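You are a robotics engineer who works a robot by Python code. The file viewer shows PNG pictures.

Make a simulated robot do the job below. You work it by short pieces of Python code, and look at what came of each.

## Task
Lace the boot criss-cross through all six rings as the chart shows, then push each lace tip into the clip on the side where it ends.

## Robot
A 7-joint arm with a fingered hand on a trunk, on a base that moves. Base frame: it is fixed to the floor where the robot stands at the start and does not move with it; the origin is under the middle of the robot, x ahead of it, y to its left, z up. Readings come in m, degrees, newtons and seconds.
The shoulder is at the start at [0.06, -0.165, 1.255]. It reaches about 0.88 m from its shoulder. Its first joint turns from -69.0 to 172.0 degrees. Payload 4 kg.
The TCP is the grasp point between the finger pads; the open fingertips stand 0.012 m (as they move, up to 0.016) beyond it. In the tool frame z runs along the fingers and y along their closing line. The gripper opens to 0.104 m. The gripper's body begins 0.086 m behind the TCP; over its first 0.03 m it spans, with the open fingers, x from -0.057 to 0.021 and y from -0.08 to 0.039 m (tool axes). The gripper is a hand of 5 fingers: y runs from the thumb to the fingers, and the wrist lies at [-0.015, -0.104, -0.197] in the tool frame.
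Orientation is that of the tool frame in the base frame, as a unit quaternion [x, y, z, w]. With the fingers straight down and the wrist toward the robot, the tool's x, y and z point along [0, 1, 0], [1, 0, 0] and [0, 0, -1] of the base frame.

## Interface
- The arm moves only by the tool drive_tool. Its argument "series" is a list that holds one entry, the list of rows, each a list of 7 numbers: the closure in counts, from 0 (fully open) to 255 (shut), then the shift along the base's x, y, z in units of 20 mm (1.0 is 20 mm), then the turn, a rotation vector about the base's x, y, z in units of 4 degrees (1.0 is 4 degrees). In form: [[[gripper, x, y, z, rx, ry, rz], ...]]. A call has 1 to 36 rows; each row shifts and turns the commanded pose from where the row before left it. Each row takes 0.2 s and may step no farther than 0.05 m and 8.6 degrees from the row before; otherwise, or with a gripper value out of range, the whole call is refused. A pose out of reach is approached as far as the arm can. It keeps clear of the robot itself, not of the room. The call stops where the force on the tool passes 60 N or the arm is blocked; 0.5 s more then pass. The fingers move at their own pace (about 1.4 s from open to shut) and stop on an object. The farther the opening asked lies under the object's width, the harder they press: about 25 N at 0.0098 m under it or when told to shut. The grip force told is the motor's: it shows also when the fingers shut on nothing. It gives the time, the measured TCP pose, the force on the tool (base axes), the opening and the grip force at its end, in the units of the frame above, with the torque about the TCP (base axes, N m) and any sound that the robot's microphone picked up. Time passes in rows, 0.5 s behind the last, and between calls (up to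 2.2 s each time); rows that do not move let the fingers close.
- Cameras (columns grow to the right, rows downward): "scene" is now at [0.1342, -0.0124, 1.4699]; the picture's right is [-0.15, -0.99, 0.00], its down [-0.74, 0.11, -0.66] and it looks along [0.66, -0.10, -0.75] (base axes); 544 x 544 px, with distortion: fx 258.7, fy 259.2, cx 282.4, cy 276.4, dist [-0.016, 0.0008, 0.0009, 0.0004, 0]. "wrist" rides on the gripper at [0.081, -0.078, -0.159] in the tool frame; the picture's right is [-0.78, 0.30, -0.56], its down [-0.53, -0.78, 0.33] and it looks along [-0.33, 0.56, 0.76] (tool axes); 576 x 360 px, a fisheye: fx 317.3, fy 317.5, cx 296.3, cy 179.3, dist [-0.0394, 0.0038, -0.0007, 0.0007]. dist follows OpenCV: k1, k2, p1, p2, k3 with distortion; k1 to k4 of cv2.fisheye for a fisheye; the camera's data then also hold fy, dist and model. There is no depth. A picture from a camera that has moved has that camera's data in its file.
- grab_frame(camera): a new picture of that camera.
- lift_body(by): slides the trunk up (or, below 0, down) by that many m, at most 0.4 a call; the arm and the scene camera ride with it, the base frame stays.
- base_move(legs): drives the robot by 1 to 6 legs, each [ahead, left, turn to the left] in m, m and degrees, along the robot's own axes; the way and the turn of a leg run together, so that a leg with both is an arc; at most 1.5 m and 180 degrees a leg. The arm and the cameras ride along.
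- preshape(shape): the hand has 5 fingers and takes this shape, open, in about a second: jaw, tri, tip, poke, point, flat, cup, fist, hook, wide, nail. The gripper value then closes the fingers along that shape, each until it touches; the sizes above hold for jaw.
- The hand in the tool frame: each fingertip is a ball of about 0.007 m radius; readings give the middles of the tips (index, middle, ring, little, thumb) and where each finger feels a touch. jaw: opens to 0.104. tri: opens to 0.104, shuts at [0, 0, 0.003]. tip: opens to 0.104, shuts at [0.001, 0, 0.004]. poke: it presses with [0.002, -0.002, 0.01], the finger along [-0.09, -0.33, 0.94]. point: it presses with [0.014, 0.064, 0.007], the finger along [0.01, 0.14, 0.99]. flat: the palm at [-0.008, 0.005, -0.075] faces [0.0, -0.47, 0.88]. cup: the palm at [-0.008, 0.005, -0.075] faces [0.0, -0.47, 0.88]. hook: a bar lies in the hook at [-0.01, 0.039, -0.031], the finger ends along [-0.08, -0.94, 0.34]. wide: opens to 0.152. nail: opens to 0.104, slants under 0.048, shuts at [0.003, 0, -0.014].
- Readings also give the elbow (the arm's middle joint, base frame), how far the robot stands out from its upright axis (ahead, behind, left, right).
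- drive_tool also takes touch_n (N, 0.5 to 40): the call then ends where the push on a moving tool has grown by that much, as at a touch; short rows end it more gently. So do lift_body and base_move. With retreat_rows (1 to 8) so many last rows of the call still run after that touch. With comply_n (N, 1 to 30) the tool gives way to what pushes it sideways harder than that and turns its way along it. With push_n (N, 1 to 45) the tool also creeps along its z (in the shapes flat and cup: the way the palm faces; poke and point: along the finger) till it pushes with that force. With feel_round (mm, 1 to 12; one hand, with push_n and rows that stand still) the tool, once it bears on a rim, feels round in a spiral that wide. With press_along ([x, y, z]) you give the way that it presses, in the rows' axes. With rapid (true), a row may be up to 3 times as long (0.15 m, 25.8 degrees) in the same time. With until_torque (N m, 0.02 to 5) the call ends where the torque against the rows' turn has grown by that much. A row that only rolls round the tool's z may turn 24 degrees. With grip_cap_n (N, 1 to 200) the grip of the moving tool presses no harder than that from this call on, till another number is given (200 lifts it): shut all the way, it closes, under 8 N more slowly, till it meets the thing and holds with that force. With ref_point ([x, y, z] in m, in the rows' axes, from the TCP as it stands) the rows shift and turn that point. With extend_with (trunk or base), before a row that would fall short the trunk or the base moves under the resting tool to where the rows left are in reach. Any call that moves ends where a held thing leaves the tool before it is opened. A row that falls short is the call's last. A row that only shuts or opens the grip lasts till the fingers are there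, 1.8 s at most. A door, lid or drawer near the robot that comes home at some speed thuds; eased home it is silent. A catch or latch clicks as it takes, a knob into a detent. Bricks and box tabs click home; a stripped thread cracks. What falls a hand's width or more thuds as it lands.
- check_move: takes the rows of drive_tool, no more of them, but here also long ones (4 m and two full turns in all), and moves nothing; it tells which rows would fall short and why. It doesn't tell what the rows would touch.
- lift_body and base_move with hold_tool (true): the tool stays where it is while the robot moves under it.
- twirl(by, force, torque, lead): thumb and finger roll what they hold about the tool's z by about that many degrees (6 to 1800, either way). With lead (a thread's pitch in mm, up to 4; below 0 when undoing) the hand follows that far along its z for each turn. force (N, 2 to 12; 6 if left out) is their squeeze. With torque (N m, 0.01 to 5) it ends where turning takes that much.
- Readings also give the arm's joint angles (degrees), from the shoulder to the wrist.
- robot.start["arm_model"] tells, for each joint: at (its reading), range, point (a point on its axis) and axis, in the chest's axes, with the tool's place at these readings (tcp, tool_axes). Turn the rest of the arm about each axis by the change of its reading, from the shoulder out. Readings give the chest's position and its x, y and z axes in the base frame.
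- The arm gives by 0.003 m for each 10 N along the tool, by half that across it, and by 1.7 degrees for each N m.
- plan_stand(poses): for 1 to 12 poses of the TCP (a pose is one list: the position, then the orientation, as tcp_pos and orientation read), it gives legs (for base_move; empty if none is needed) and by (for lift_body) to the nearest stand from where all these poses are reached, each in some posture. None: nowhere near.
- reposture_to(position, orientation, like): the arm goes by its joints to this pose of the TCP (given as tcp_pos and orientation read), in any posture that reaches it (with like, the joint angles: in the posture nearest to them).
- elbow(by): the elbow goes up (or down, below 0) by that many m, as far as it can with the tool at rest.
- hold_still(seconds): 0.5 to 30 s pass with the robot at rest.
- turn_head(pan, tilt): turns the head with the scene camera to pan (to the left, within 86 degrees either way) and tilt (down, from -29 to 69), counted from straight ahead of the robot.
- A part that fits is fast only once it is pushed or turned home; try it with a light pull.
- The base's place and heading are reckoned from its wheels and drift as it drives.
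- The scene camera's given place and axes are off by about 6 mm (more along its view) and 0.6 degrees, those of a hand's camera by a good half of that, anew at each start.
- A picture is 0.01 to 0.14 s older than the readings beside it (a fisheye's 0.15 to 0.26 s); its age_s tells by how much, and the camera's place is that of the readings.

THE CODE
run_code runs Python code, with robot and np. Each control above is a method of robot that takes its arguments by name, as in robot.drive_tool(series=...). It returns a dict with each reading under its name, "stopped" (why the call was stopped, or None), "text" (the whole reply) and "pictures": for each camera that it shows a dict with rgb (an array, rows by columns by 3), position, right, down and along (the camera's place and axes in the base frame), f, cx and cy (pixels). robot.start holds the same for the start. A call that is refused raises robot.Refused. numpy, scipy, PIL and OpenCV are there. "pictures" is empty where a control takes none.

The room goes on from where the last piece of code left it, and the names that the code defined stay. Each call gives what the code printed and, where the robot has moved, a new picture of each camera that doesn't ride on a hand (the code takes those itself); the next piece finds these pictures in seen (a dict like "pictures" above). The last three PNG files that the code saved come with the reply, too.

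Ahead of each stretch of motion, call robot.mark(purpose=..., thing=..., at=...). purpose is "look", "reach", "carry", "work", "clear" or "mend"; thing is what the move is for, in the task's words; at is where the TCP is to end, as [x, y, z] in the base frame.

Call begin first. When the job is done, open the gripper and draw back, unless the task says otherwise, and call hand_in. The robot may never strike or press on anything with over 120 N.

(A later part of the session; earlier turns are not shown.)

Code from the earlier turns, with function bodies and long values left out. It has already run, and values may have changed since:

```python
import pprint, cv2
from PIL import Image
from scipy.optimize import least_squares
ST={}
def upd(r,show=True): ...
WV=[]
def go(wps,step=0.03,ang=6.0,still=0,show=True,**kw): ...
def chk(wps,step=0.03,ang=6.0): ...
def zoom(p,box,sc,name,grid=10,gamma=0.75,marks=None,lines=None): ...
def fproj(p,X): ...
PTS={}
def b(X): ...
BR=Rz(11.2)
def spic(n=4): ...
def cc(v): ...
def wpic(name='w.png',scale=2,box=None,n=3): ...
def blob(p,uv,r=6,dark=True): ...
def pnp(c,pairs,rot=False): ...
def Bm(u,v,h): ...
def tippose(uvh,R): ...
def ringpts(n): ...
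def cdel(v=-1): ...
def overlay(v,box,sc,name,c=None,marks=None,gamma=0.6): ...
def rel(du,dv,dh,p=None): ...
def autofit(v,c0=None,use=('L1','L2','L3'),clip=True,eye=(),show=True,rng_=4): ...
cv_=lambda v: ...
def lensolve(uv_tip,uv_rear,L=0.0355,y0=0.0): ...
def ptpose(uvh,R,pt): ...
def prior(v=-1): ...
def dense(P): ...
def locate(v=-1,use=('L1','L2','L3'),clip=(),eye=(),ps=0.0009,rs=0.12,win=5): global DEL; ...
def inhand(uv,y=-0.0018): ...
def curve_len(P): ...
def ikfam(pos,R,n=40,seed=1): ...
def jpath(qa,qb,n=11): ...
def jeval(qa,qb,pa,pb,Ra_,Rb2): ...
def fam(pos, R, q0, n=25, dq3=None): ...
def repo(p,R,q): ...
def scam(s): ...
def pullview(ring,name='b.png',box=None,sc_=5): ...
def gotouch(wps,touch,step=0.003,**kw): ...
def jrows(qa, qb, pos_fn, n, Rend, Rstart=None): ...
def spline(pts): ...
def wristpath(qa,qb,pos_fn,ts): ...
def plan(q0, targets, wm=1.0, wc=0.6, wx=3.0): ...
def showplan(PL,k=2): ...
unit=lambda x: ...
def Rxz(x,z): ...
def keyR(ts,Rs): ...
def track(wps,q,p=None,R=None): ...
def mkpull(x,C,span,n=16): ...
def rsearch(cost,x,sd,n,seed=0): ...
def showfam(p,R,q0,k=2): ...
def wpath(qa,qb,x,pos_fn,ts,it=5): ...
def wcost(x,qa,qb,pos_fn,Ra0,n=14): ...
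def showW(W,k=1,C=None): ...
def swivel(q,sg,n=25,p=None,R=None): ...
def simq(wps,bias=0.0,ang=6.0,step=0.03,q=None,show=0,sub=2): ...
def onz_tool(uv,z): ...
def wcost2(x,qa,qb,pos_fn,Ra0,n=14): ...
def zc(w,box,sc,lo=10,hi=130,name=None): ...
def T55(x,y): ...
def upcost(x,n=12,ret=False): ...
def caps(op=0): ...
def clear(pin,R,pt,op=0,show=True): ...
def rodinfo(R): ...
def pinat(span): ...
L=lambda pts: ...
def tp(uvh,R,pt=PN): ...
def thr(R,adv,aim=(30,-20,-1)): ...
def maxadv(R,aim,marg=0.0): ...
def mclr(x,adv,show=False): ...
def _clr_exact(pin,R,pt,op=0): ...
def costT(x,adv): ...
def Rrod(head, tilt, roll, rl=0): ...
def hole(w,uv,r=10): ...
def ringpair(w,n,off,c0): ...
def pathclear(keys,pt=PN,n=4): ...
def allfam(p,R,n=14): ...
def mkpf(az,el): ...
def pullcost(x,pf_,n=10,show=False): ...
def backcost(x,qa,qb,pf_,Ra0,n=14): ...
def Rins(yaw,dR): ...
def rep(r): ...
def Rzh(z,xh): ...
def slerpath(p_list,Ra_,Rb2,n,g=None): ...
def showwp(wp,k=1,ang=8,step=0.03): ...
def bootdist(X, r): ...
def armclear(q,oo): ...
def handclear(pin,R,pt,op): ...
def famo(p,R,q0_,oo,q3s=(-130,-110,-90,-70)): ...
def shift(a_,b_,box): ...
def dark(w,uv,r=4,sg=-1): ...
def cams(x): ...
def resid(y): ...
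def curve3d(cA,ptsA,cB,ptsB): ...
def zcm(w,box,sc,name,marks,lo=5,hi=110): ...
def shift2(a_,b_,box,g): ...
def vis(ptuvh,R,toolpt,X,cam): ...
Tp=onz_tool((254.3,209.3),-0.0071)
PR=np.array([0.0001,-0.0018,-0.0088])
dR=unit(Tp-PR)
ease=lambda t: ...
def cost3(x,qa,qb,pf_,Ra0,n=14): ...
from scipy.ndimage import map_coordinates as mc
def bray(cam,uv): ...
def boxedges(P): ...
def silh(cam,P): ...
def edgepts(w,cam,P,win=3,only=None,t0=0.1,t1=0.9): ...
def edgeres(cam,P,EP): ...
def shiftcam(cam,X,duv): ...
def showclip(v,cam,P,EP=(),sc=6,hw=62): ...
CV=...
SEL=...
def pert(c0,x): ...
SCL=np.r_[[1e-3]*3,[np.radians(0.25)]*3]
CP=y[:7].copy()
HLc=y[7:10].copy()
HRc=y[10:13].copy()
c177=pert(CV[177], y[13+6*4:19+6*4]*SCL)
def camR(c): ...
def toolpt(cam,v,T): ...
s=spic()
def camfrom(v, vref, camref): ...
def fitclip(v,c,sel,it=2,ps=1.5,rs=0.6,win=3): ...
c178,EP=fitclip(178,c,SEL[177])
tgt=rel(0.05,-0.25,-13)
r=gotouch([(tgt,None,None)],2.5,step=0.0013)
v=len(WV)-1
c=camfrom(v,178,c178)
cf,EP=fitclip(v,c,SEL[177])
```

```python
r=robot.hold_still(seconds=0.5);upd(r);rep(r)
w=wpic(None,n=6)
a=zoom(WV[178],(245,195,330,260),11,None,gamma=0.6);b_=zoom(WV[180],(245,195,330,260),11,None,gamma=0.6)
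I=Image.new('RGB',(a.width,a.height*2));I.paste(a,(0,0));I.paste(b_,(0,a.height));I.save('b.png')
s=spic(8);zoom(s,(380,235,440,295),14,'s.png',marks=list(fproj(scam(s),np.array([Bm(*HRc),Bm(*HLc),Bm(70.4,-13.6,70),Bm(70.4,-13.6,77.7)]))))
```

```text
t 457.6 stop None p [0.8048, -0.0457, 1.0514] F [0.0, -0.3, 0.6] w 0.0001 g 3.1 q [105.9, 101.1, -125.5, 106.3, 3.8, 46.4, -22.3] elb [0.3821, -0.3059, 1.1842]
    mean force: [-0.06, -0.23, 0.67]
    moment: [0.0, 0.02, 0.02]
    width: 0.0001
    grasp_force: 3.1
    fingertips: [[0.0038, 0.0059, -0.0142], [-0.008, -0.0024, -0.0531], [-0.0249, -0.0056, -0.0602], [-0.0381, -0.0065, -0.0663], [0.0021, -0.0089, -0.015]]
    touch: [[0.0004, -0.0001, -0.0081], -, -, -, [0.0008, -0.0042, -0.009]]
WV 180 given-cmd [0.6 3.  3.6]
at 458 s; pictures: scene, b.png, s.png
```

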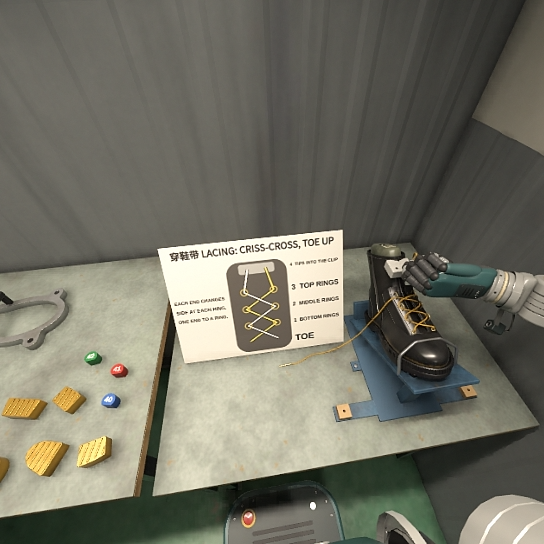

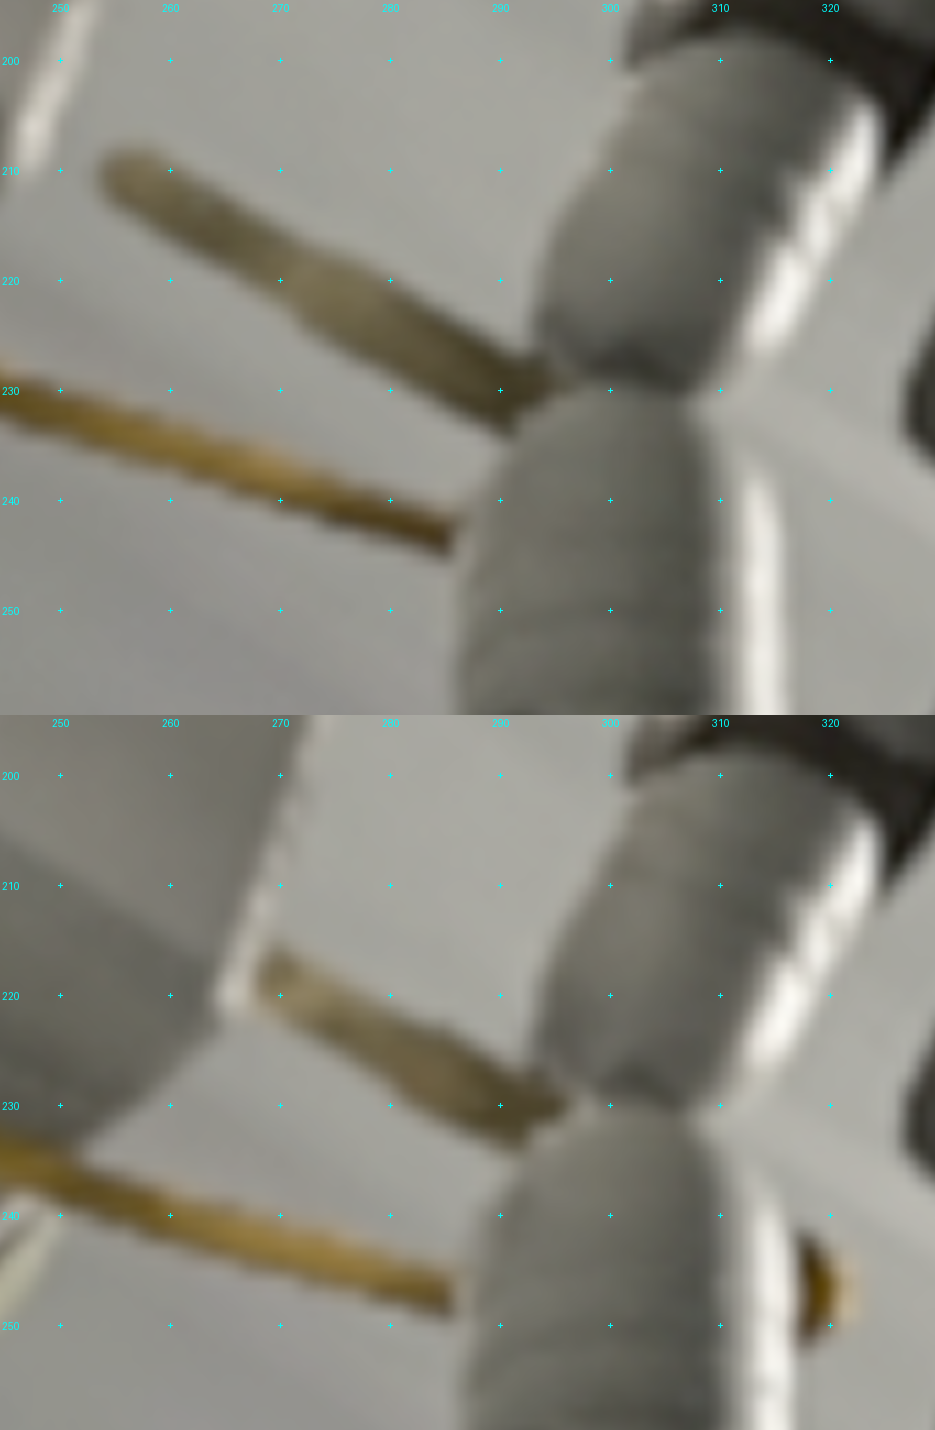

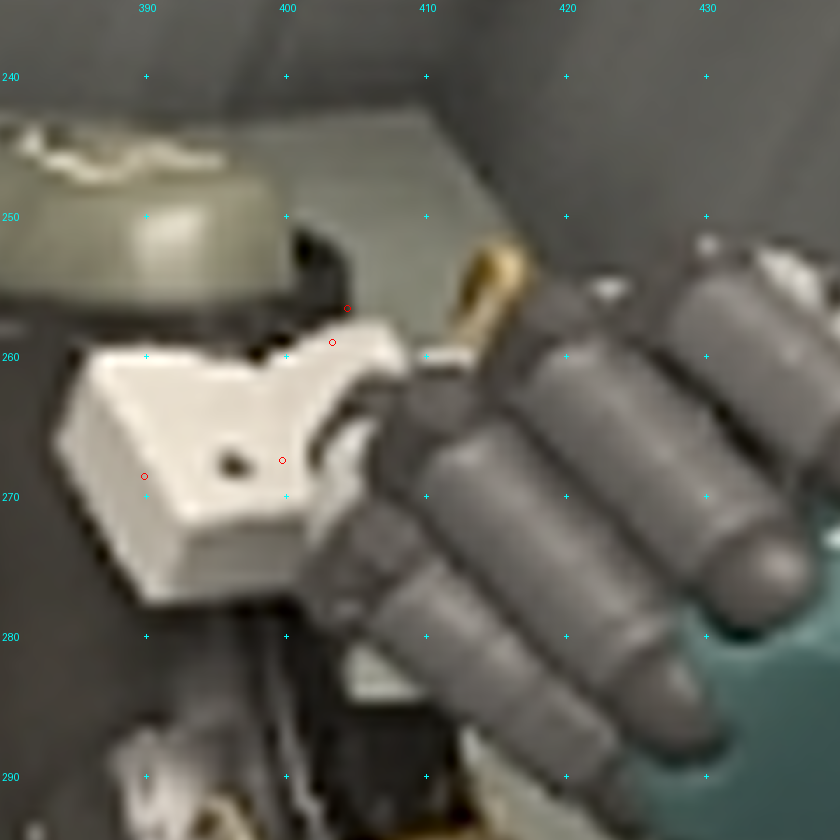

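```python
c=camfrom(180,178,c178);c180,EP=fitclip(180,c,SEL[177],it=3)
print(list(silh(c180,CP).keys()))
EPa=edgepts(WV[180],c180,CP,2,None)
for k in silh(c180,CP):
    e=[x for x in EPa if x[0]==k];print(k,np.round(edgeres(c180,CP,e),1))
I=showclip(180,c180,CP,EPa,sc=8);I.save('a.png')
EPa=edgepts(WV[178],c178,CP,2,None)
for k in silh(c178,CP):
    e=[x for x in EPa if x[0]==k];print(k,np.round(edgeres(c178,CP,e),1))
print(b(toolpt(c180,180,Tp-dR*0.007)),b(c180['position']))
```

```text
x [-2.19 -0.91 -0.  ] [-0.06 -0.06  0.02] n 11 rms 0.18
[(0, 0, 1), (0, 1, 0), (1, 0, 1), (1, 1, 0), (2, 0, 1), (2, 1, 0)]
(0, 0, 1) [-0.6 -0.5 -0.4 -0.7 -0.9  1.8 -1.6 -1.7  0.5  0.3  0.4]
(0, 1, 0) [ 0.6  1.8  1.2  1.1  1.1  1.   1.3  1.4  1.2  0.9 -0.1 -1.8]
(1, 0, 1) [ 0.3 -1.9 -1.9 -1.9 -1.8 -1.9 -1.9 -2.  -2.  -2.  -2.1 -2.1 -2.1 -2.1 -2.1 -2.2  0.2 -0. ]
(1, 1, 0) [ 0.3 -0.1 -1.3 -1.6 -1.9 -2.  -2.  -2.1 -1.8]
(2, 0, 1) [ 0.4  0.  -0.1 -0.1 -0.2 -0.5]
(2, 1, 0) [-0.1 -0.1  0.2 -0.1  0.2 -0.1]
(0, 0, 1) [-0.1  0.3  0.1 -0.2 -0.2 -0.2  0.  -1.1 -1.5  1.1  0.7]
(0, 1, 0) [ 0.2  0.1  0.2  0.   0.3  0.4  0.3  0.5  0.4  0.1 -0.6  0.4]
(1, 0, 1) [-1.8 -1.7 -1.8 -1.9 -1.9 -1.9 -1.7 -1.8 -1.9 -1.9 -2.  -1.9 -1.9 -2.1  0.6  0.6  0.6  0.5]
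(1, 1, 0) [ 0.1 -0.3 -0.4 -0.9 -1.1 -1.4 -1.8 -2.  -1.9 -1.9 -2.  -1.9 -2.  -2.1]
(2, 0, 1) [-0.1 -0.1  0.1  0.  -0.9 -0.8]
(2, 1, 0) [-0.  -0.1  0.1 -0.1  0.2  0.1]
[ 68.1805 -14.3664  41.4843] [ -57.6229 -132.8197   -5.1823]
at 458 s; pictures: a.png
```

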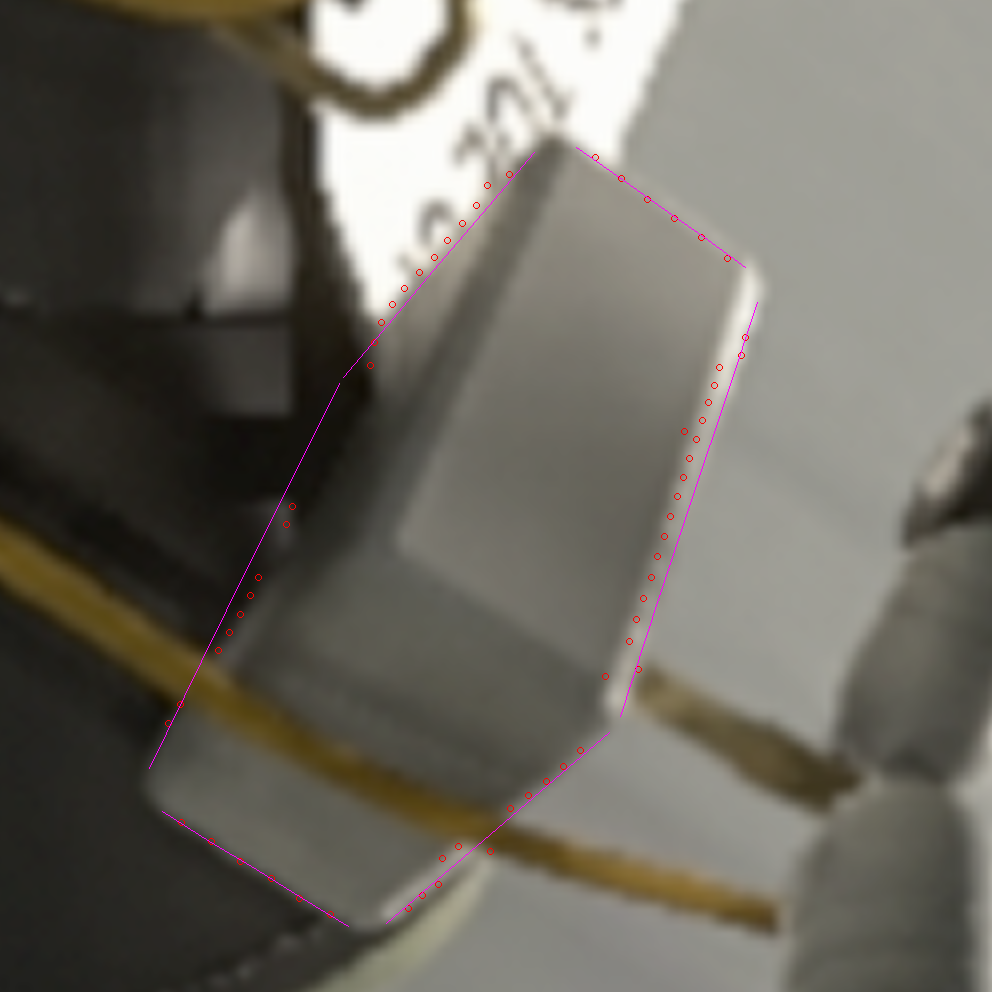

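```python
s=spic(24)
sc0=scam(s)
print(b(sc0['position']), b(s['position']))
def sproj(c,X): return fproj(c,X)
I=zoom(s,(378,240,440,340),12,'s.png',grid=10,gamma=0.9)
print({k:np.round(b(v),1) for k,v in PTS.items()})
```

```text
[-274.6529  304.8972  447.5494] [-274.7124  305.1816  438.1778]
{'L3a': array([24.7, 19.9, -5.4]), 'L2a': array([-5.5, 19.8, -5.9]), 'L1a': array([-35.6,  19.8,  -6.3]), 'R3a': array([ 24.6, -19.9,  -5.4]), 'R2a': array([ -6. , -19.8,  -5.4]), 'R1a': array([-35.9, -20.1,  -5.4]), 'R3b': array([ 36. , -19.8,  -5.1]), 'R2b': array([  5.8, -19.9,  -5.5]), 'R1b': array([-24.4, -20. ,  -5.7]), 'EL': array([-55.2,  19.8,  -5.4]), 'ER': array([-55.3, -20.4,  -5. ]), 'CL': array([70.5, 13.6, 42.1]), 'CR': array([ 70.3, -13.5,  42.3]), 'L3t': array([29.1, 20.5,  7. ]), 'L2t': array([-0.4, 20.3,  6.4]), 'L1t': array([-29.8,  20. ,   6.3]), 'R3t': array([ 29.4, -20.1,   7.1]), 'R2t': array([  0.1, -20.1,   6.9]), 'R1t': array([-29.4, -20.1,   6.6]), 'chart': array([  39.5,   98.4, -203.5]), 'screw': array([ -30.9,   89.5, -205.4]), 'spot': array([ -83.9,  121.2, -210.5]), 'hL': array([-132.2,  151.9, -189.8]), 'hc1': array([-145.5,  138.6, -192.2]), 'hc2': array([-145.9,  167.7, -192.2]), 'plate': array([-148.1,  173.1, -205.3]), 'L1b': array([-24. ,  19.6,  -6.5]), 'L2b': array([ 6.1, 19.5, -6.2]), 'L3b': array([36.2, 19.7, -5.7]), 'hR': array([-132.7, -149.4, -187.8]), 'aR': array([-141.2, -148. , -166.5]), 'r1': array([-146.1, -134.9, -189. ]), 'r2': array([-117.3, -135.1, -189. ]), 'r3': array([-146.9, -162.3, -188.2]), 'r4': array([-147. , -162.5, -200.4]), 'r5': array([-145.8, -135.7, -201.3]), 'pl': array([-146.7, -169.2, -205.6])}
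at 458 s; pictures: s.png
```

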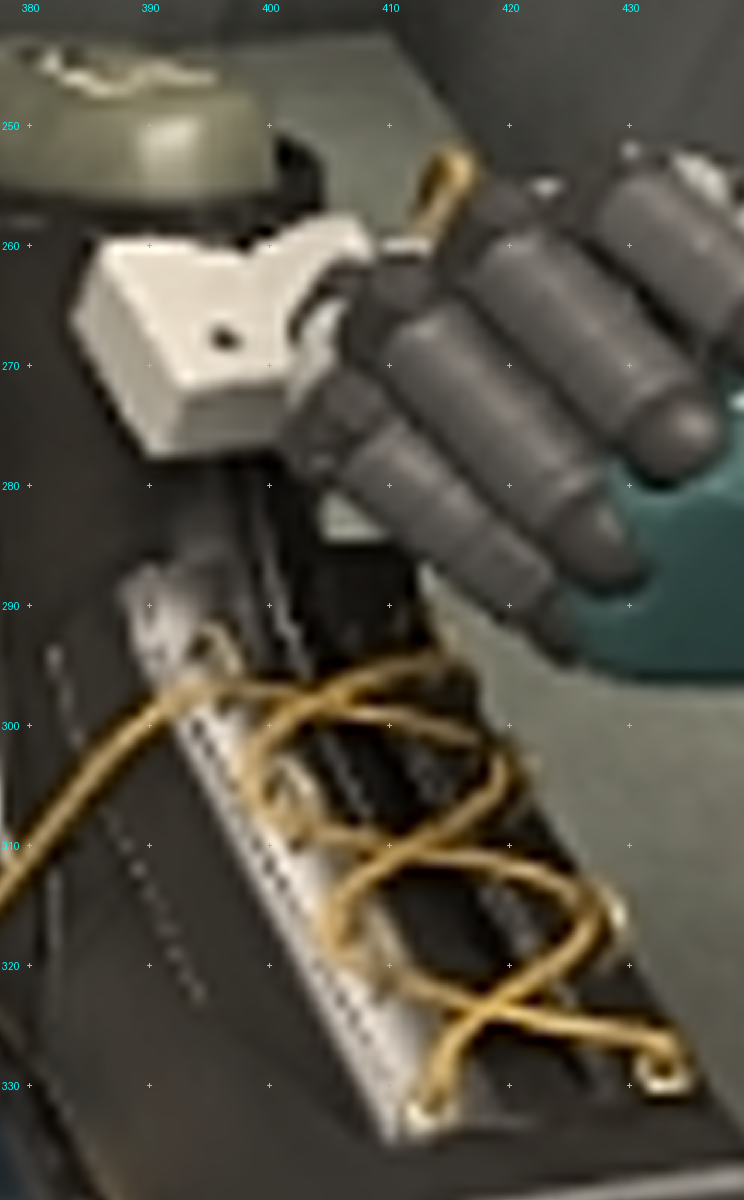

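```python
def sproj(c,X):
    c_=(np.atleast_2d(X)-c['position'])@np.array([c['right'],c['down'],c['along']]).T
    K=np.array([[c['f'],0,c['cx']],[0,c['fy'],c['cy']],[0,0,1]])
    return cv2.projectPoints(c_.reshape(-1,1,3),np.zeros(3),np.zeros(3),K,np.array(c['dist'],float))[0][:,0]
names=['CL','CR','EL','ER','L3t','L2t','L1t','screw','hL']
print(dict(zip(names,np.round(sproj(sc0,np.array([PTS[n] for n in names])),1).tolist())))
g_=s['rgb'].astype(float).mean(2);sub=g_[265:271,393:400];wg=np.clip(np.median(sub)-sub-15,0,None);yy,xx=np.mgrid[265:271,393:400];hl=np.array([(wg*xx).sum(),(wg*yy).sum()])/wg.sum();print('left hole',hl)
off=hl-sproj(sc0,Bm(*HLc))[0];print(off)
sp=lambda X:sproj(sc0,X)+off
def boxlines(P):
    u0,u1,v0,v1,h0,h1,r_=P
    return [sp(np.array([Bm(*x) for x in L])) for L in [[(u0,v0,h1),(u1,v0,h1),(u1,v1,h1),(u0,v1,h1),(u0,v0,h1)],[(u0,v0,h0),(u0,v1,h0),(u1,v1,h0)]]]
c180b=camfrom(180,178,c178)
tips=np.array(ST['r']['fingertips'])
mk=[Bm(*HRc),Bm(*HLc)]+[toolpt(c180b,180,t) for t in tips]
rodl=sp(np.array([toolpt(c180b,180,Tp-dR*0.007),toolpt(c180b,180,Tp-dR*0.0425)]))
print('rod',rodl,'tips',sp(np.array(mk[2:])))
zoom(s,(380,240,440,290),16,'s.png',grid=10,gamma=0.9,marks=list(sp(np.array(mk))),lines=boxlines(CP)+[rodl])
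```

```text
{'CL': [396.6, 268.2], 'CR': [408.5, 266.9], 'EL': [413.0, 331.2], 'ER': [432.2, 328.5], 'L3t': [396.5, 293.7], 'L2t': [402.6, 305.1], 'L1t': [409.1, 317.1], 'screw': [354.6, 365.6], 'hL': [343.6, 409.8]}
left hole [396.2625 267.7764]
[-0.342  -0.3786]
rod [[408.0147 266.7419]
 [413.9056 254.9656]] tips [[410.6154 262.4947]
 [430.0263 269.04  ]
 [437.2469 264.6051]
 [442.7994 261.4043]
 [416.7559 259.8059]]
at 458 s; pictures: s.png
```

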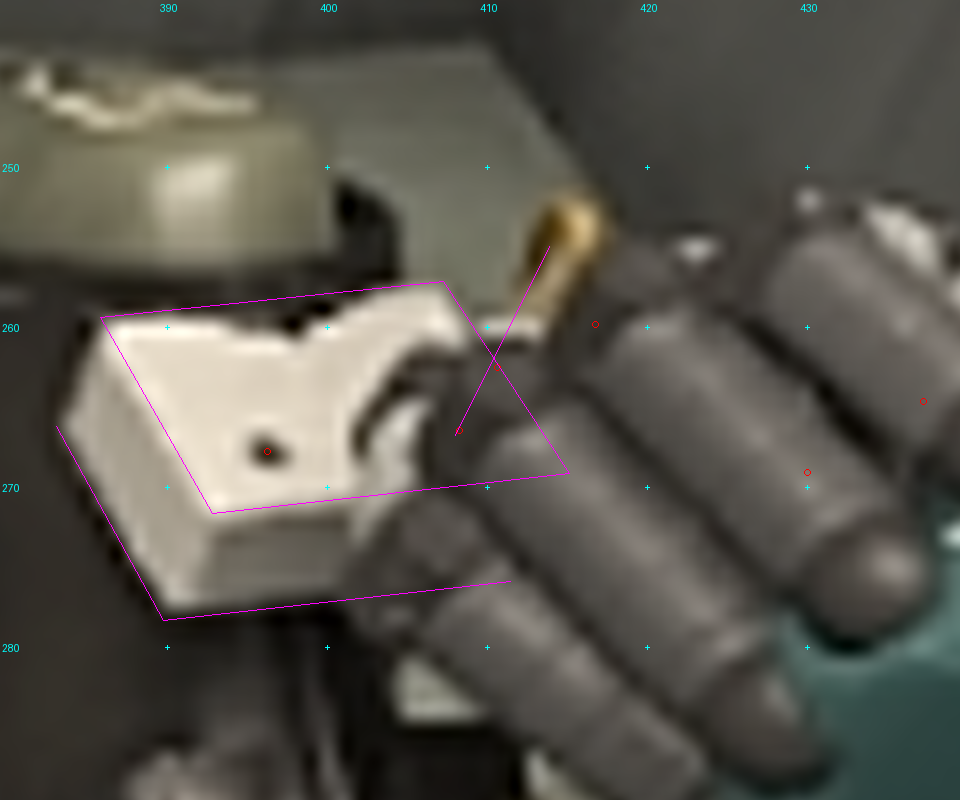

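```python
Tp7=Tp-dR*0.007
tgt=rel(2.2,0.8,4)
robot.mark(purpose='mend',thing='right lace tip over the clip hole',at=tgt.tolist())
r=go([(rel(0,0,3),None,None),(tgt,None,None)],step=0.0015,still=3);rep(r)
w=wpic(None,n=5);v=len(WV)-1
c=camfrom(v,180,c180);c181,EP=fitclip(v,c,SEL[177],it=3)
print('point',b(toolpt(c181,v,Tp7)))
zoom(WV[v],(215,160,325,260),9,'b.png',marks=list(fproj(c181,np.array([toolpt(c181,v,Tp7),toolpt(c181,v,PR),Bm(*HRc),Bm(*HLc)]))))
def sview(c,v,T,name='s.png',L=0.0355,hole=None):
    global s,sc0,off
    s=spic(24);sc0=scam(s);hp=sproj(sc0,Bm(*(HLc if hole is None else hole)))[0].round().astype(int)
    g_=s['rgb'].astype(float).mean(2);sl=np.s_[hp[1]-3:hp[1]+3,hp[0]-3:hp[0]+4];sub=g_[sl];wg=np.clip(np.median(sub)-sub-15,0,None);yy,xx=np.mgrid[sl];hl=np.array([(wg*xx).sum(),(wg*yy).sum()])/wg.sum()
    off=hl-sproj(sc0,Bm(*HLc))[0];print('off',off)
    rodl=sp(np.array([toolpt(c,v,T),toolpt(c,v,T-dR*L)]))
    zoom(s,(390,240,430,280),22,name,grid=10,gamma=0.9,marks=list(sp(np.array([Bm(*HRc),Bm(*HLc)]))),lines=[rodl,sp(np.array([Bm(*HRc),Bm(HRc[0],HRc[1],85)]))])
sview(c181,v,Tp7)
```

```text
t 459.1 stop None p [0.806, -0.0452, 1.0539] F [-0.2, 0.3, 0.5] w 0.0001 g 2.5 q [105.9, 100.8, -125.0, 106.4, 3.6, 46.2, -21.7] elb [0.3841, -0.3033, 1.1858]
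  err mm [-1.3  1.6  0.7] deg [-0.36 -0.55  0.09]
    mean force: [0.26, -0.1, -0.01]
    moment: [0.01, 0.02, 0.01]
    width: 0.0001
    grasp_force: 2.5
    fingertips: [[0.0038, 0.0059, -0.0142], [-0.008, -0.0024, -0.0531], [-0.0249, -0.0056, -0.0602], [-0.0381, -0.0065, -0.0663], [0.0021, -0.0089, -0.015]]
    touch: [[-0.0006, 0.0002, -0.0077], -, -, -, [0.0002, -0.0042, -0.0088]]
WV 181 given-cmd [0.8 2.8 1.3]
x [ 0.34 -0.12 -0.01] [-0.05 -0.07 -0.  ] n 11 rms 0.22
point [ 70.7181 -13.683   45.4817]
off [-0.312  -0.3855]
at 459 s; pictures: scene, b.png, s.png
```

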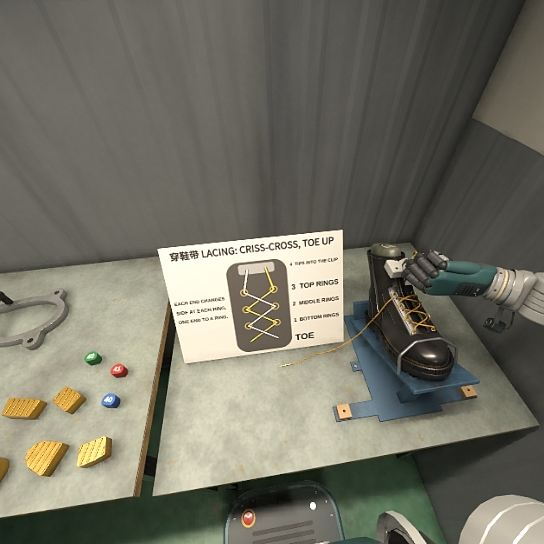

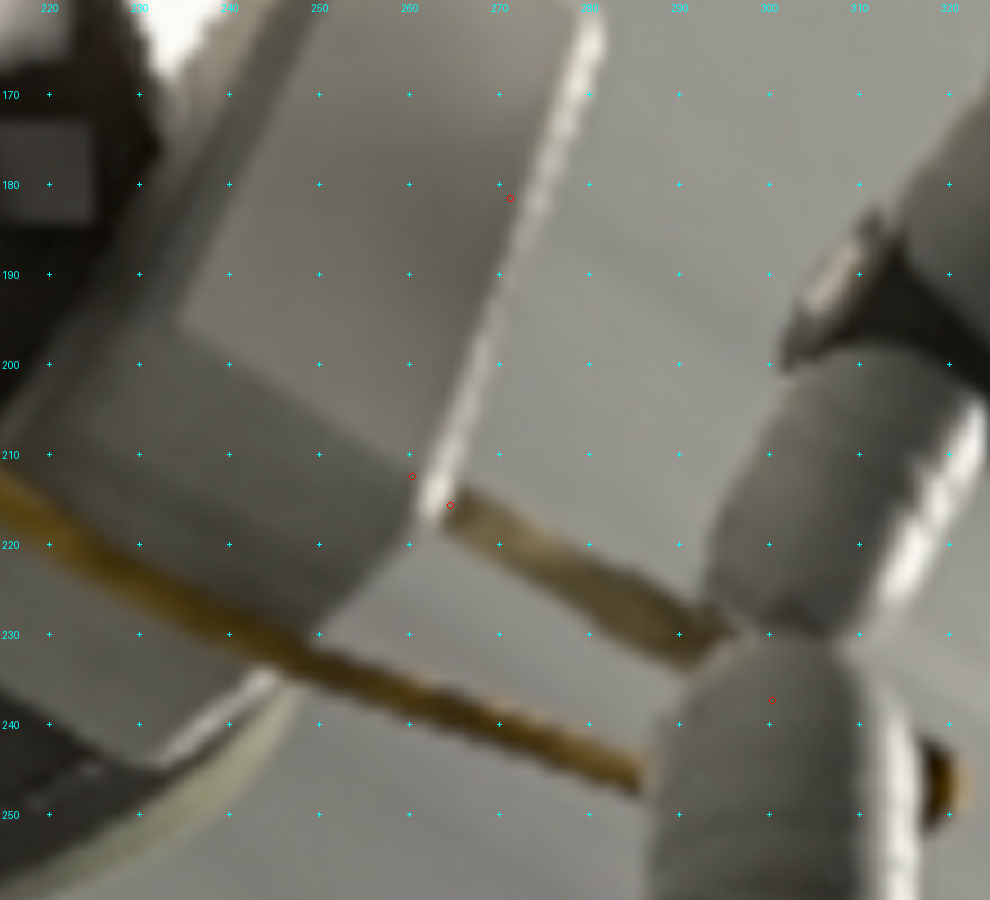

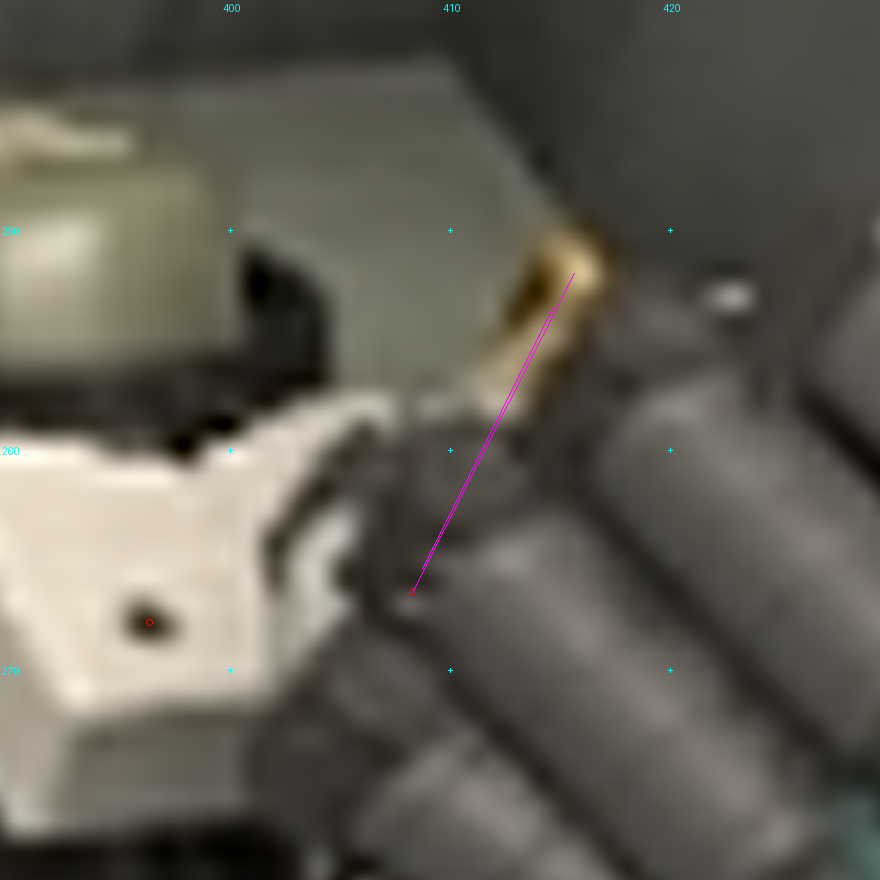

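```python
tgt=rel(0,0,-6.5)
robot.mark(purpose='work',thing='push right lace tip into the clip',at=tgt.tolist())
r=go([(tgt,None,None)],step=0.0011,still=4,touch_n=3);rep(r)
w=wpic(None,n=6);v=len(WV)-1
c=camfrom(v,181,c181);c182,EP=fitclip(v,c,SEL[177],it=3)
print('point',b(toolpt(c182,v,Tp7)))
def cmp2(v1,v2,box=(245,195,330,260),sc=11):
    a=zoom(WV[v1],box,sc,None,gamma=0.6);b_=zoom(WV[v2],box,sc,None,gamma=0.6)
    I=Image.new('RGB',(a.width,a.height*2));I.paste(a,(0,0));I.paste(b_,(0,a.height));I.save('b.png')
cmp2(181,v)
sview(c182,v,Tp7)
```

```text
t 461.4 stop None p [0.806, -0.0446, 1.0473] F [-1.3, -1.0, 1.5] w 0.0001 g 3.2 q [105.5, 100.0, -126.7, 105.7, 5.5, 46.4, -24.5] elb [0.3891, -0.304, 1.1891]
  err mm [-1.3  2.2  0.6] deg [-0.36 -0.55  0.09]
    mean force: [-0.16, -0.26, 1.33]
    moment: [0.01, 0.0, -0.04]
    width: 0.0001
    grasp_force: 3.2
    fingertips: [[0.0039, 0.0056, -0.0124], [-0.008, -0.0024, -0.0531], [-0.0249, -0.0056, -0.0602], [-0.0381, -0.0065, -0.0663], [0.0027, -0.0086, -0.0166]]
    touch: [[0.0017, -0.0005, -0.0091], -, -, -, [0.001, -0.0031, -0.0097]]
WV 182 given-cmd [0.  3.  1.6]
x [-0.32  0.31 -0.01] [-0.04 -0.05  0.  ] n 11 rms 0.2
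point [ 70.4005 -13.3704  38.9794]
off [ 0.0736 -0.4097]
at 461 s; pictures: scene, b.png, s.png
```

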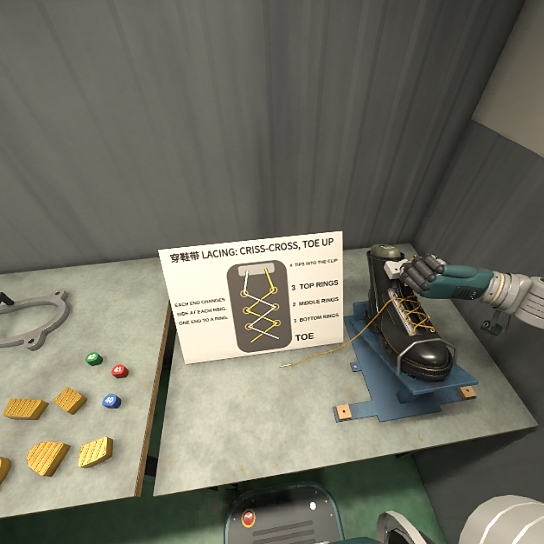

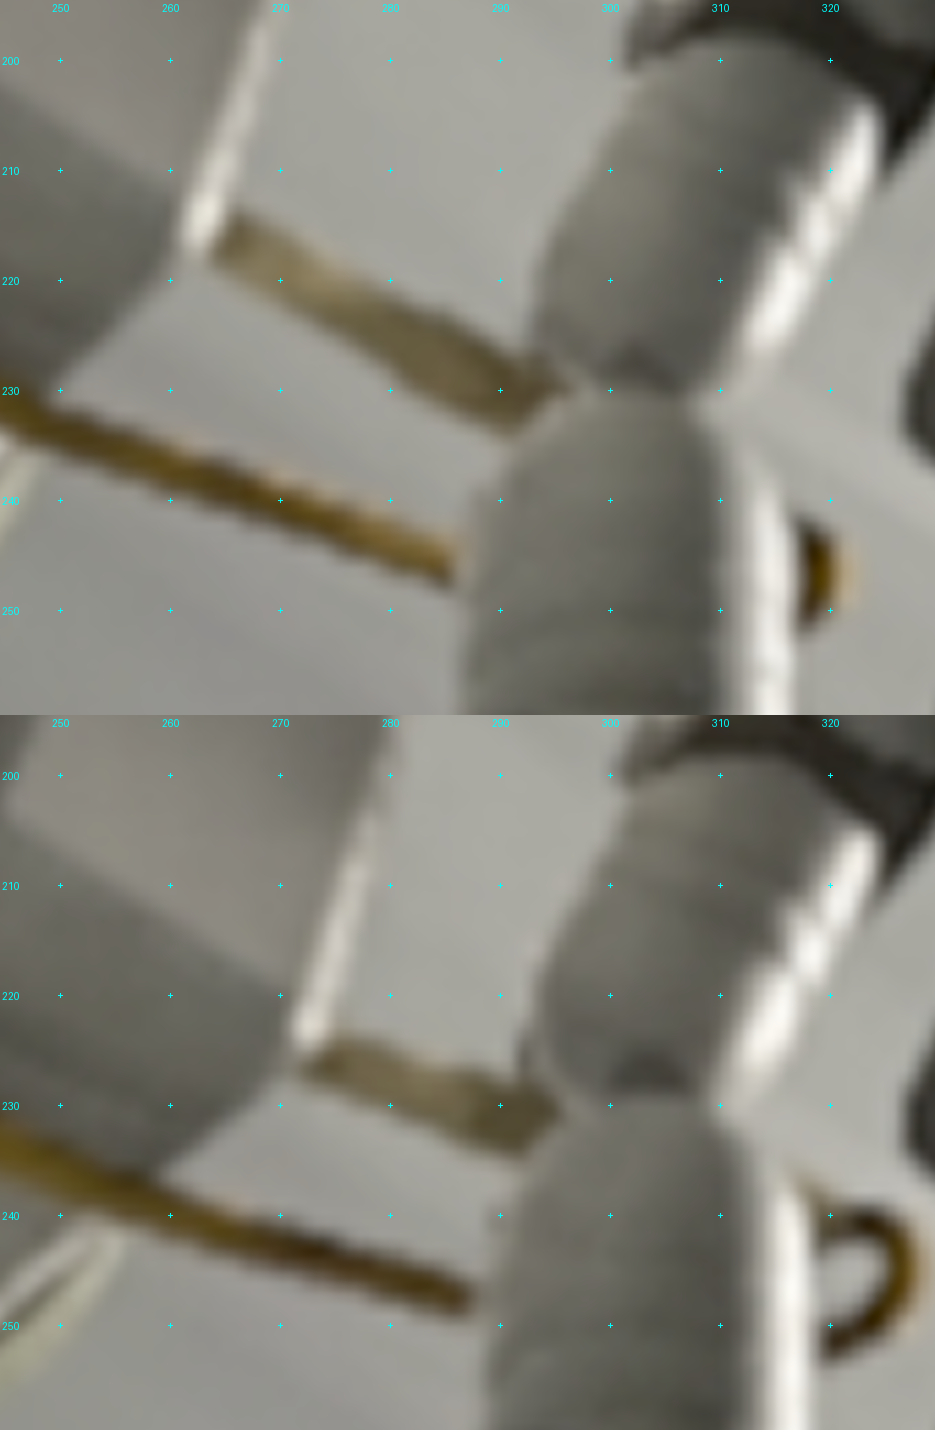

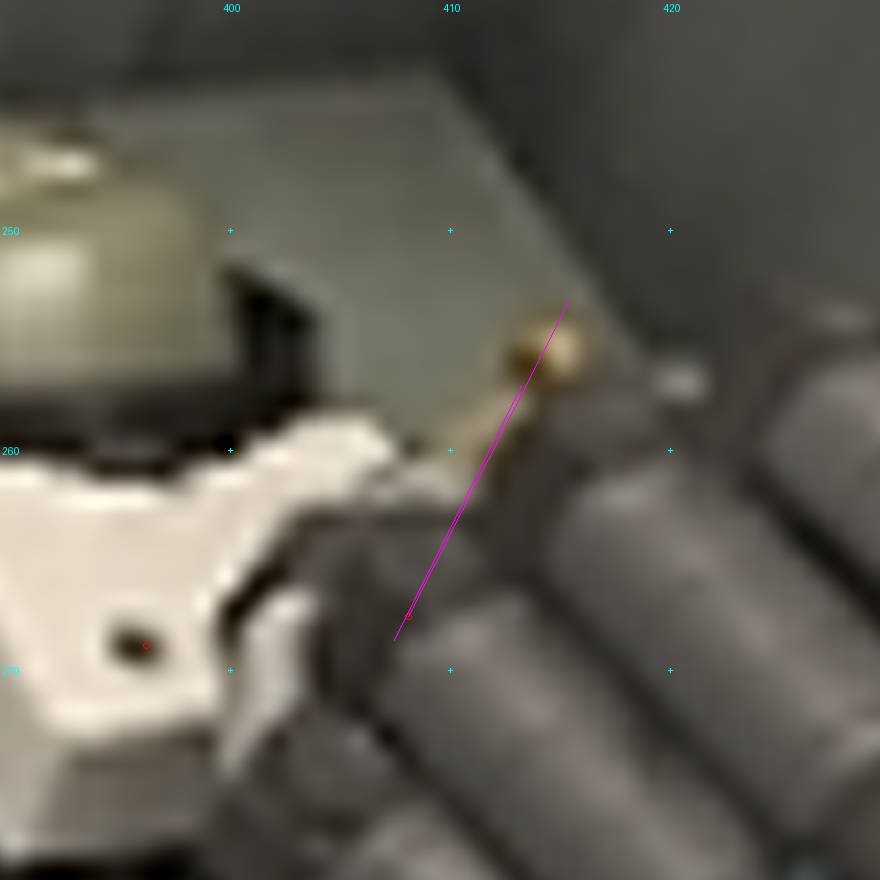

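```python
w=wpic(None,n=16);v=len(WV)-1
c183,EP=fitclip(v,camfrom(v,182,c182),SEL[177],it=3)
def holeaxis(c,H): return fproj(c,np.array([Bm(H[0],H[1],h) for h in (22,41.7,60,80)]))
# vertical: align the top front edge by hand later
I=zoom(WV[v],(255,205,335,260),14,'b.png',gamma=0.6,lines=[holeaxis(c183,HRc)]+[fproj(c183,np.array([Bm(*(A+(B_-A)*t)) for t in np.linspace(0,1,5)])) for A,B_,_ in silh(c183,CP).values()],marks=list(holeaxis(c183,HRc)))
def widthprof(v,p0,p1,n=30,hw=6):
    im=WV[v]['rgb'].astype(float);yl=(im[...,0]+im[...,1])/2-im[...,2]
    p0=np.array(p0,float);p1=np.array(p1,float);t=unit(p1-p0);nr=np.array([-t[1],t[0]]);out=[]
    for a in np.arange(0,np.linalg.norm(p1-p0),1.0):
        ss=np.arange(-hw,hw+.01,0.25);P=p0+a*t;pr=mc(im[...,2],[P[1]+ss*nr[1],P[0]+ss*nr[0]],order=3)
        bg=(pr[:3].mean()+pr[-3:].mean())/2;d=np.clip((bg-pr)/(bg-pr.min()+1e-6),0,1);wd=(d>0.5).sum()*0.25;cn=(ss*(d>0.5)).sum()/max(1,(d>0.5).sum())
        out.append((*(P+cn*nr),wd))
    return np.round(out,1)
print(widthprof(v,(273,226),(292,231.5)))
print(widthprof(181,(266,216.5),(290,230)))
```

```text
WV 183 given-cmd [0.  3.  1.6]
x [-0.03 -0.02 -0.01] [-0.04 -0.05  0.  ] n 11 rms 0.2
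[[272.8 226.7   3.8]
 [273.9 226.4   4.5]
 [275.  226.2   5. ]
 [276.  226.5   5.5]
 [277.  226.6   5.8]
 [277.9 226.9   6.2]
 [278.9 227.3   6. ]
 [279.8 227.7   5.8]
 [280.8 228.    5.8]
 [281.6 228.5   5.8]
 [282.5 229.    5.8]
 [283.5 229.2   5.5]
 [284.5 229.5   6. ]
 [285.5 229.6   6.8]
 [286.4 229.9   7.2]
 [287.4 230.2   7.2]
 [288.3 230.7   7.2]
 [289.3 230.8   7. ]
 [290.3 231.    6.8]
 [291.5 230.3   8.8]]
[[265.9 216.6   5.5]
 [266.8 217.1   5.5]
 [267.7 217.6   6. ]
 [268.5 218.2   6.2]
 [269.4 218.6   6. ]
 [270.2 219.2   5.8]
 [271.1 219.7   5.8]
 [271.9 220.4   5.8]
 [272.7 221.    5.5]
 [273.6 221.3   5.2]
 [274.4 221.9   5.5]
 [275.3 222.3   5.8]
 [276.3 222.7   5.5]
 [277.2 223.1   5.8]
 [278.  223.7   6. ]
 [279.  224.1   6.2]
 [279.8 224.6   6.2]
 [280.7 225.1   6.2]
 [281.6 225.5   6.8]
 [282.5 225.9   7.5]
 [283.3 226.5   7.8]
 [284.2 227.    7.8]
 [285.1 227.5   7.8]
 [285.9 228.    7.8]
 [286.8 228.5   7.8]
 [287.7 228.9   7.5]
 [288.5 229.5   7.2]
 [289.5 229.7   7.2]]
at 461 s; pictures: b.png
```

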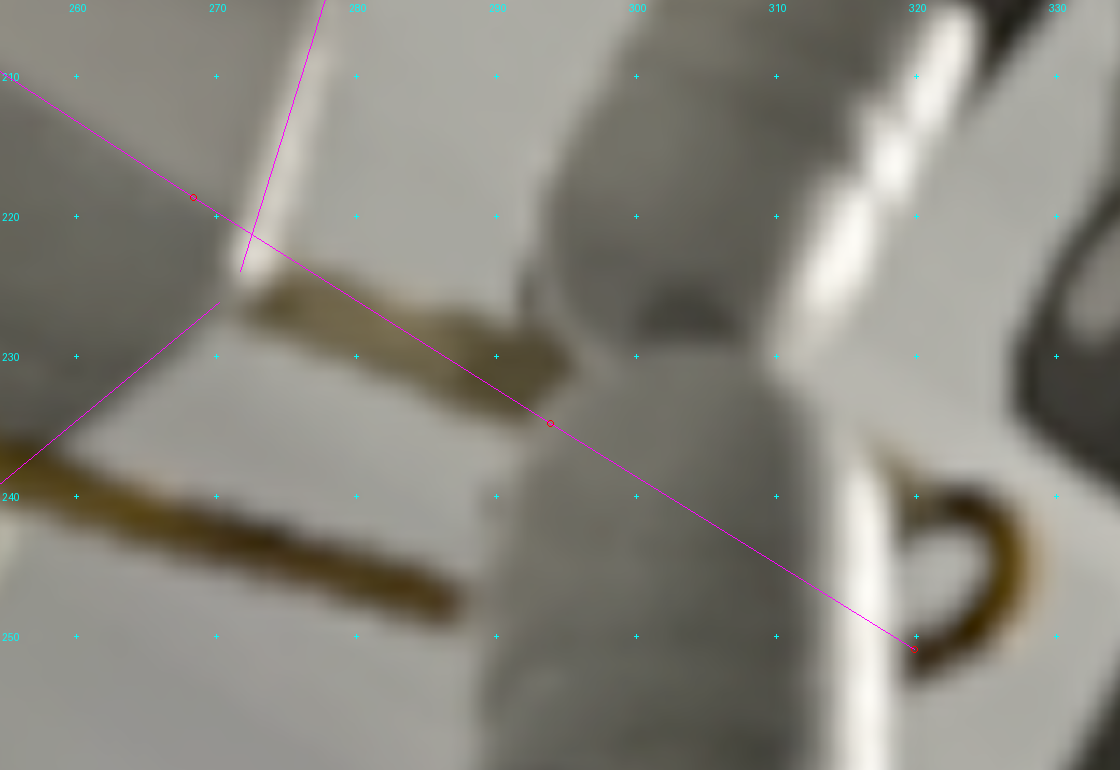

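```python
print(list(CV.keys()))
cand=[]
for i,w in enumerate(WV):
    try:
        c=w.get('c') or w
        C=b(c['position']);X=Bm(*HRc);uv=fproj(c,X)[0];d=np.linalg.norm(C-HRc)
        if 20<uv[0]<556 and 20<uv[1]<340 and (X-c['position'])@c['along']>0 and C[2]>60: cand.append((round(d),i,np.round(C).tolist(),np.round(uv).tolist()))
    except Exception as e: pass
cand.sort();print(*cand[:30],sep='\n')
```

```text
[134, 135, 136, 56, 177]
(133, 90, [70.0, -56.0, 168.0], [187.0, 327.0])
(135, 135, [85.0, -95.0, 150.0], [232.0, 289.0])
(137, 89, [72.0, -50.0, 174.0], [134.0, 294.0])
(143, 136, [77.0, -115.0, 142.0], [271.0, 309.0])
(157, 134, [61.0, -28.0, 198.0], [93.0, 215.0])
(158, 143, [102.0, -152.0, 112.0], [362.0, 325.0])
(158, 147, [103.0, -151.0, 115.0], [358.0, 322.0])
(158, 148, [103.0, -150.0, 115.0], [357.0, 321.0])
(160, 142, [100.0, -155.0, 111.0], [365.0, 328.0])
(162, 146, [101.0, -157.0, 110.0], [370.0, 327.0])
(164, 137, [22.0, -132.0, 144.0], [298.0, 323.0])
(164, 141, [101.0, -155.0, 120.0], [352.0, 327.0])
(165, 138, [21.0, -135.0, 143.0], [303.0, 326.0])
(165, 139, [19.0, -133.0, 145.0], [297.0, 330.0])
(165, 144, [102.0, -161.0, 109.0], [376.0, 330.0])
(166, 145, [102.0, -162.0, 109.0], [376.0, 330.0])
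(176, 149, [89.0, -162.0, 135.0], [387.0, 337.0])
(177, 140, [93.0, -169.0, 125.0], [340.0, 329.0])
(196, 2, [-74.0, 114.0, 78.0], [333.0, 110.0])
(199, 69, [-57.0, 118.0, 120.0], [365.0, 112.0])
(203, 110, [-72.0, 120.0, 96.0], [324.0, 154.0])
(204, 74, [-74.0, 93.0, 138.0], [383.0, 122.0])
(205, 58, [-73.0, 80.0, 155.0], [356.0, 111.0])
(206, 57, [-74.0, 81.0, 156.0], [350.0, 110.0])
(206, 73, [-76.0, 93.0, 140.0], [383.0, 121.0])
(207, 60, [-77.0, 78.0, 155.0], [366.0, 119.0])
(207, 108, [-92.0, 78.0, 132.0], [383.0, 153.0])
(208, 59, [-75.0, 81.0, 157.0], [361.0, 117.0])
(208, 64, [-77.0, 107.0, 125.0], [373.0, 114.0])
(208, 107, [-92.0, 78.0, 133.0], [383.0, 153.0])
at 461 s; pictures: none, as the robot has not moved
```

```python
ims=[]
for i in [90,135,89,136,134,137]:
    w=WV[i];c=w.get('c') or w;uv=fproj(c,Bm(72,0,42))[0]
    ims.append(zoom(w,(uv[0]-48,uv[1]-40,uv[0]+48,uv[1]+40),6,None,grid=0,gamma=0.9))
W,H=ims[0].size;I=Image.new('RGB',(W*3,H*2))
for k,im in enumerate(ims): I.paste(im,((k%3)*W,(k//3)*H))
I.save('a.png')
cand=[]
for i,w in enumerate(WV):
  for n in ['hR','hL']:
    c=w.get('c') or w
    C=b(c['position']);X=PTS[n];uv=fproj(c,X)[0];d=np.linalg.norm(C-b(X))
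    if 30<uv[0]<546 and 30<uv[1]<330 and (X-c['position'])@c['along']>0: cand.append((round(d),i,n,np.round(uv).tolist()))
cand.sort();print(cand[:25])
ims=[]
for d,i,n,uv in cand[:24:2]:
    ims.append(zoom(WV[i],(uv[0]-40,uv[1]-40,uv[0]+40,uv[1]+40),5,None,grid=0,gamma=0.9))
W,H=ims[0].size;I=Image.new('RGB',(W*4,H*3))
for k,im in enumerate(ims): I.paste(im,((k%4)*W,(k//4)*H))
I.save('b.png')
zoom(s,(215,250,345,355),8,'s.png',grid=0,gamma=1.2)
```

```text
[(178, 42, 'hL', [274.0, 214.0]), (179, 44, 'hL', [176.0, 165.0]), (180, 43, 'hL', [272.0, 221.0]), (190, 11, 'hR', [266.0, 223.0]), (190, 12, 'hR', [264.0, 226.0]), (195, 13, 'hR', [258.0, 227.0]), (195, 14, 'hR', [262.0, 232.0]), (200, 7, 'hR', [265.0, 231.0]), (200, 8, 'hR', [263.0, 230.0]), (203, 41, 'hL', [248.0, 229.0]), (205, 10, 'hR', [227.0, 217.0]), (206, 9, 'hR', [220.0, 214.0]), (206, 15, 'hR', [206.0, 209.0]), (222, 6, 'hR', [254.0, 227.0]), (244, 5, 'hR', [180.0, 214.0]), (279, 174, 'hR', [354.0, 53.0]), (280, 173, 'hR', [352.0, 52.0]), (282, 172, 'hR', [348.0, 57.0]), (289, 171, 'hR', [369.0, 72.0]), (296, 167, 'hR', [339.0, 34.0]), (301, 175, 'hR', [325.0, 74.0]), (335, 36, 'hL', [65.0, 288.0]), (337, 35, 'hL', [64.0, 289.0]), (340, 28, 'hL', [34.0, 284.0]), (340, 34, 'hL', [59.0, 288.0])]
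at 461 s; pictures: a.png, b.png, s.png
```

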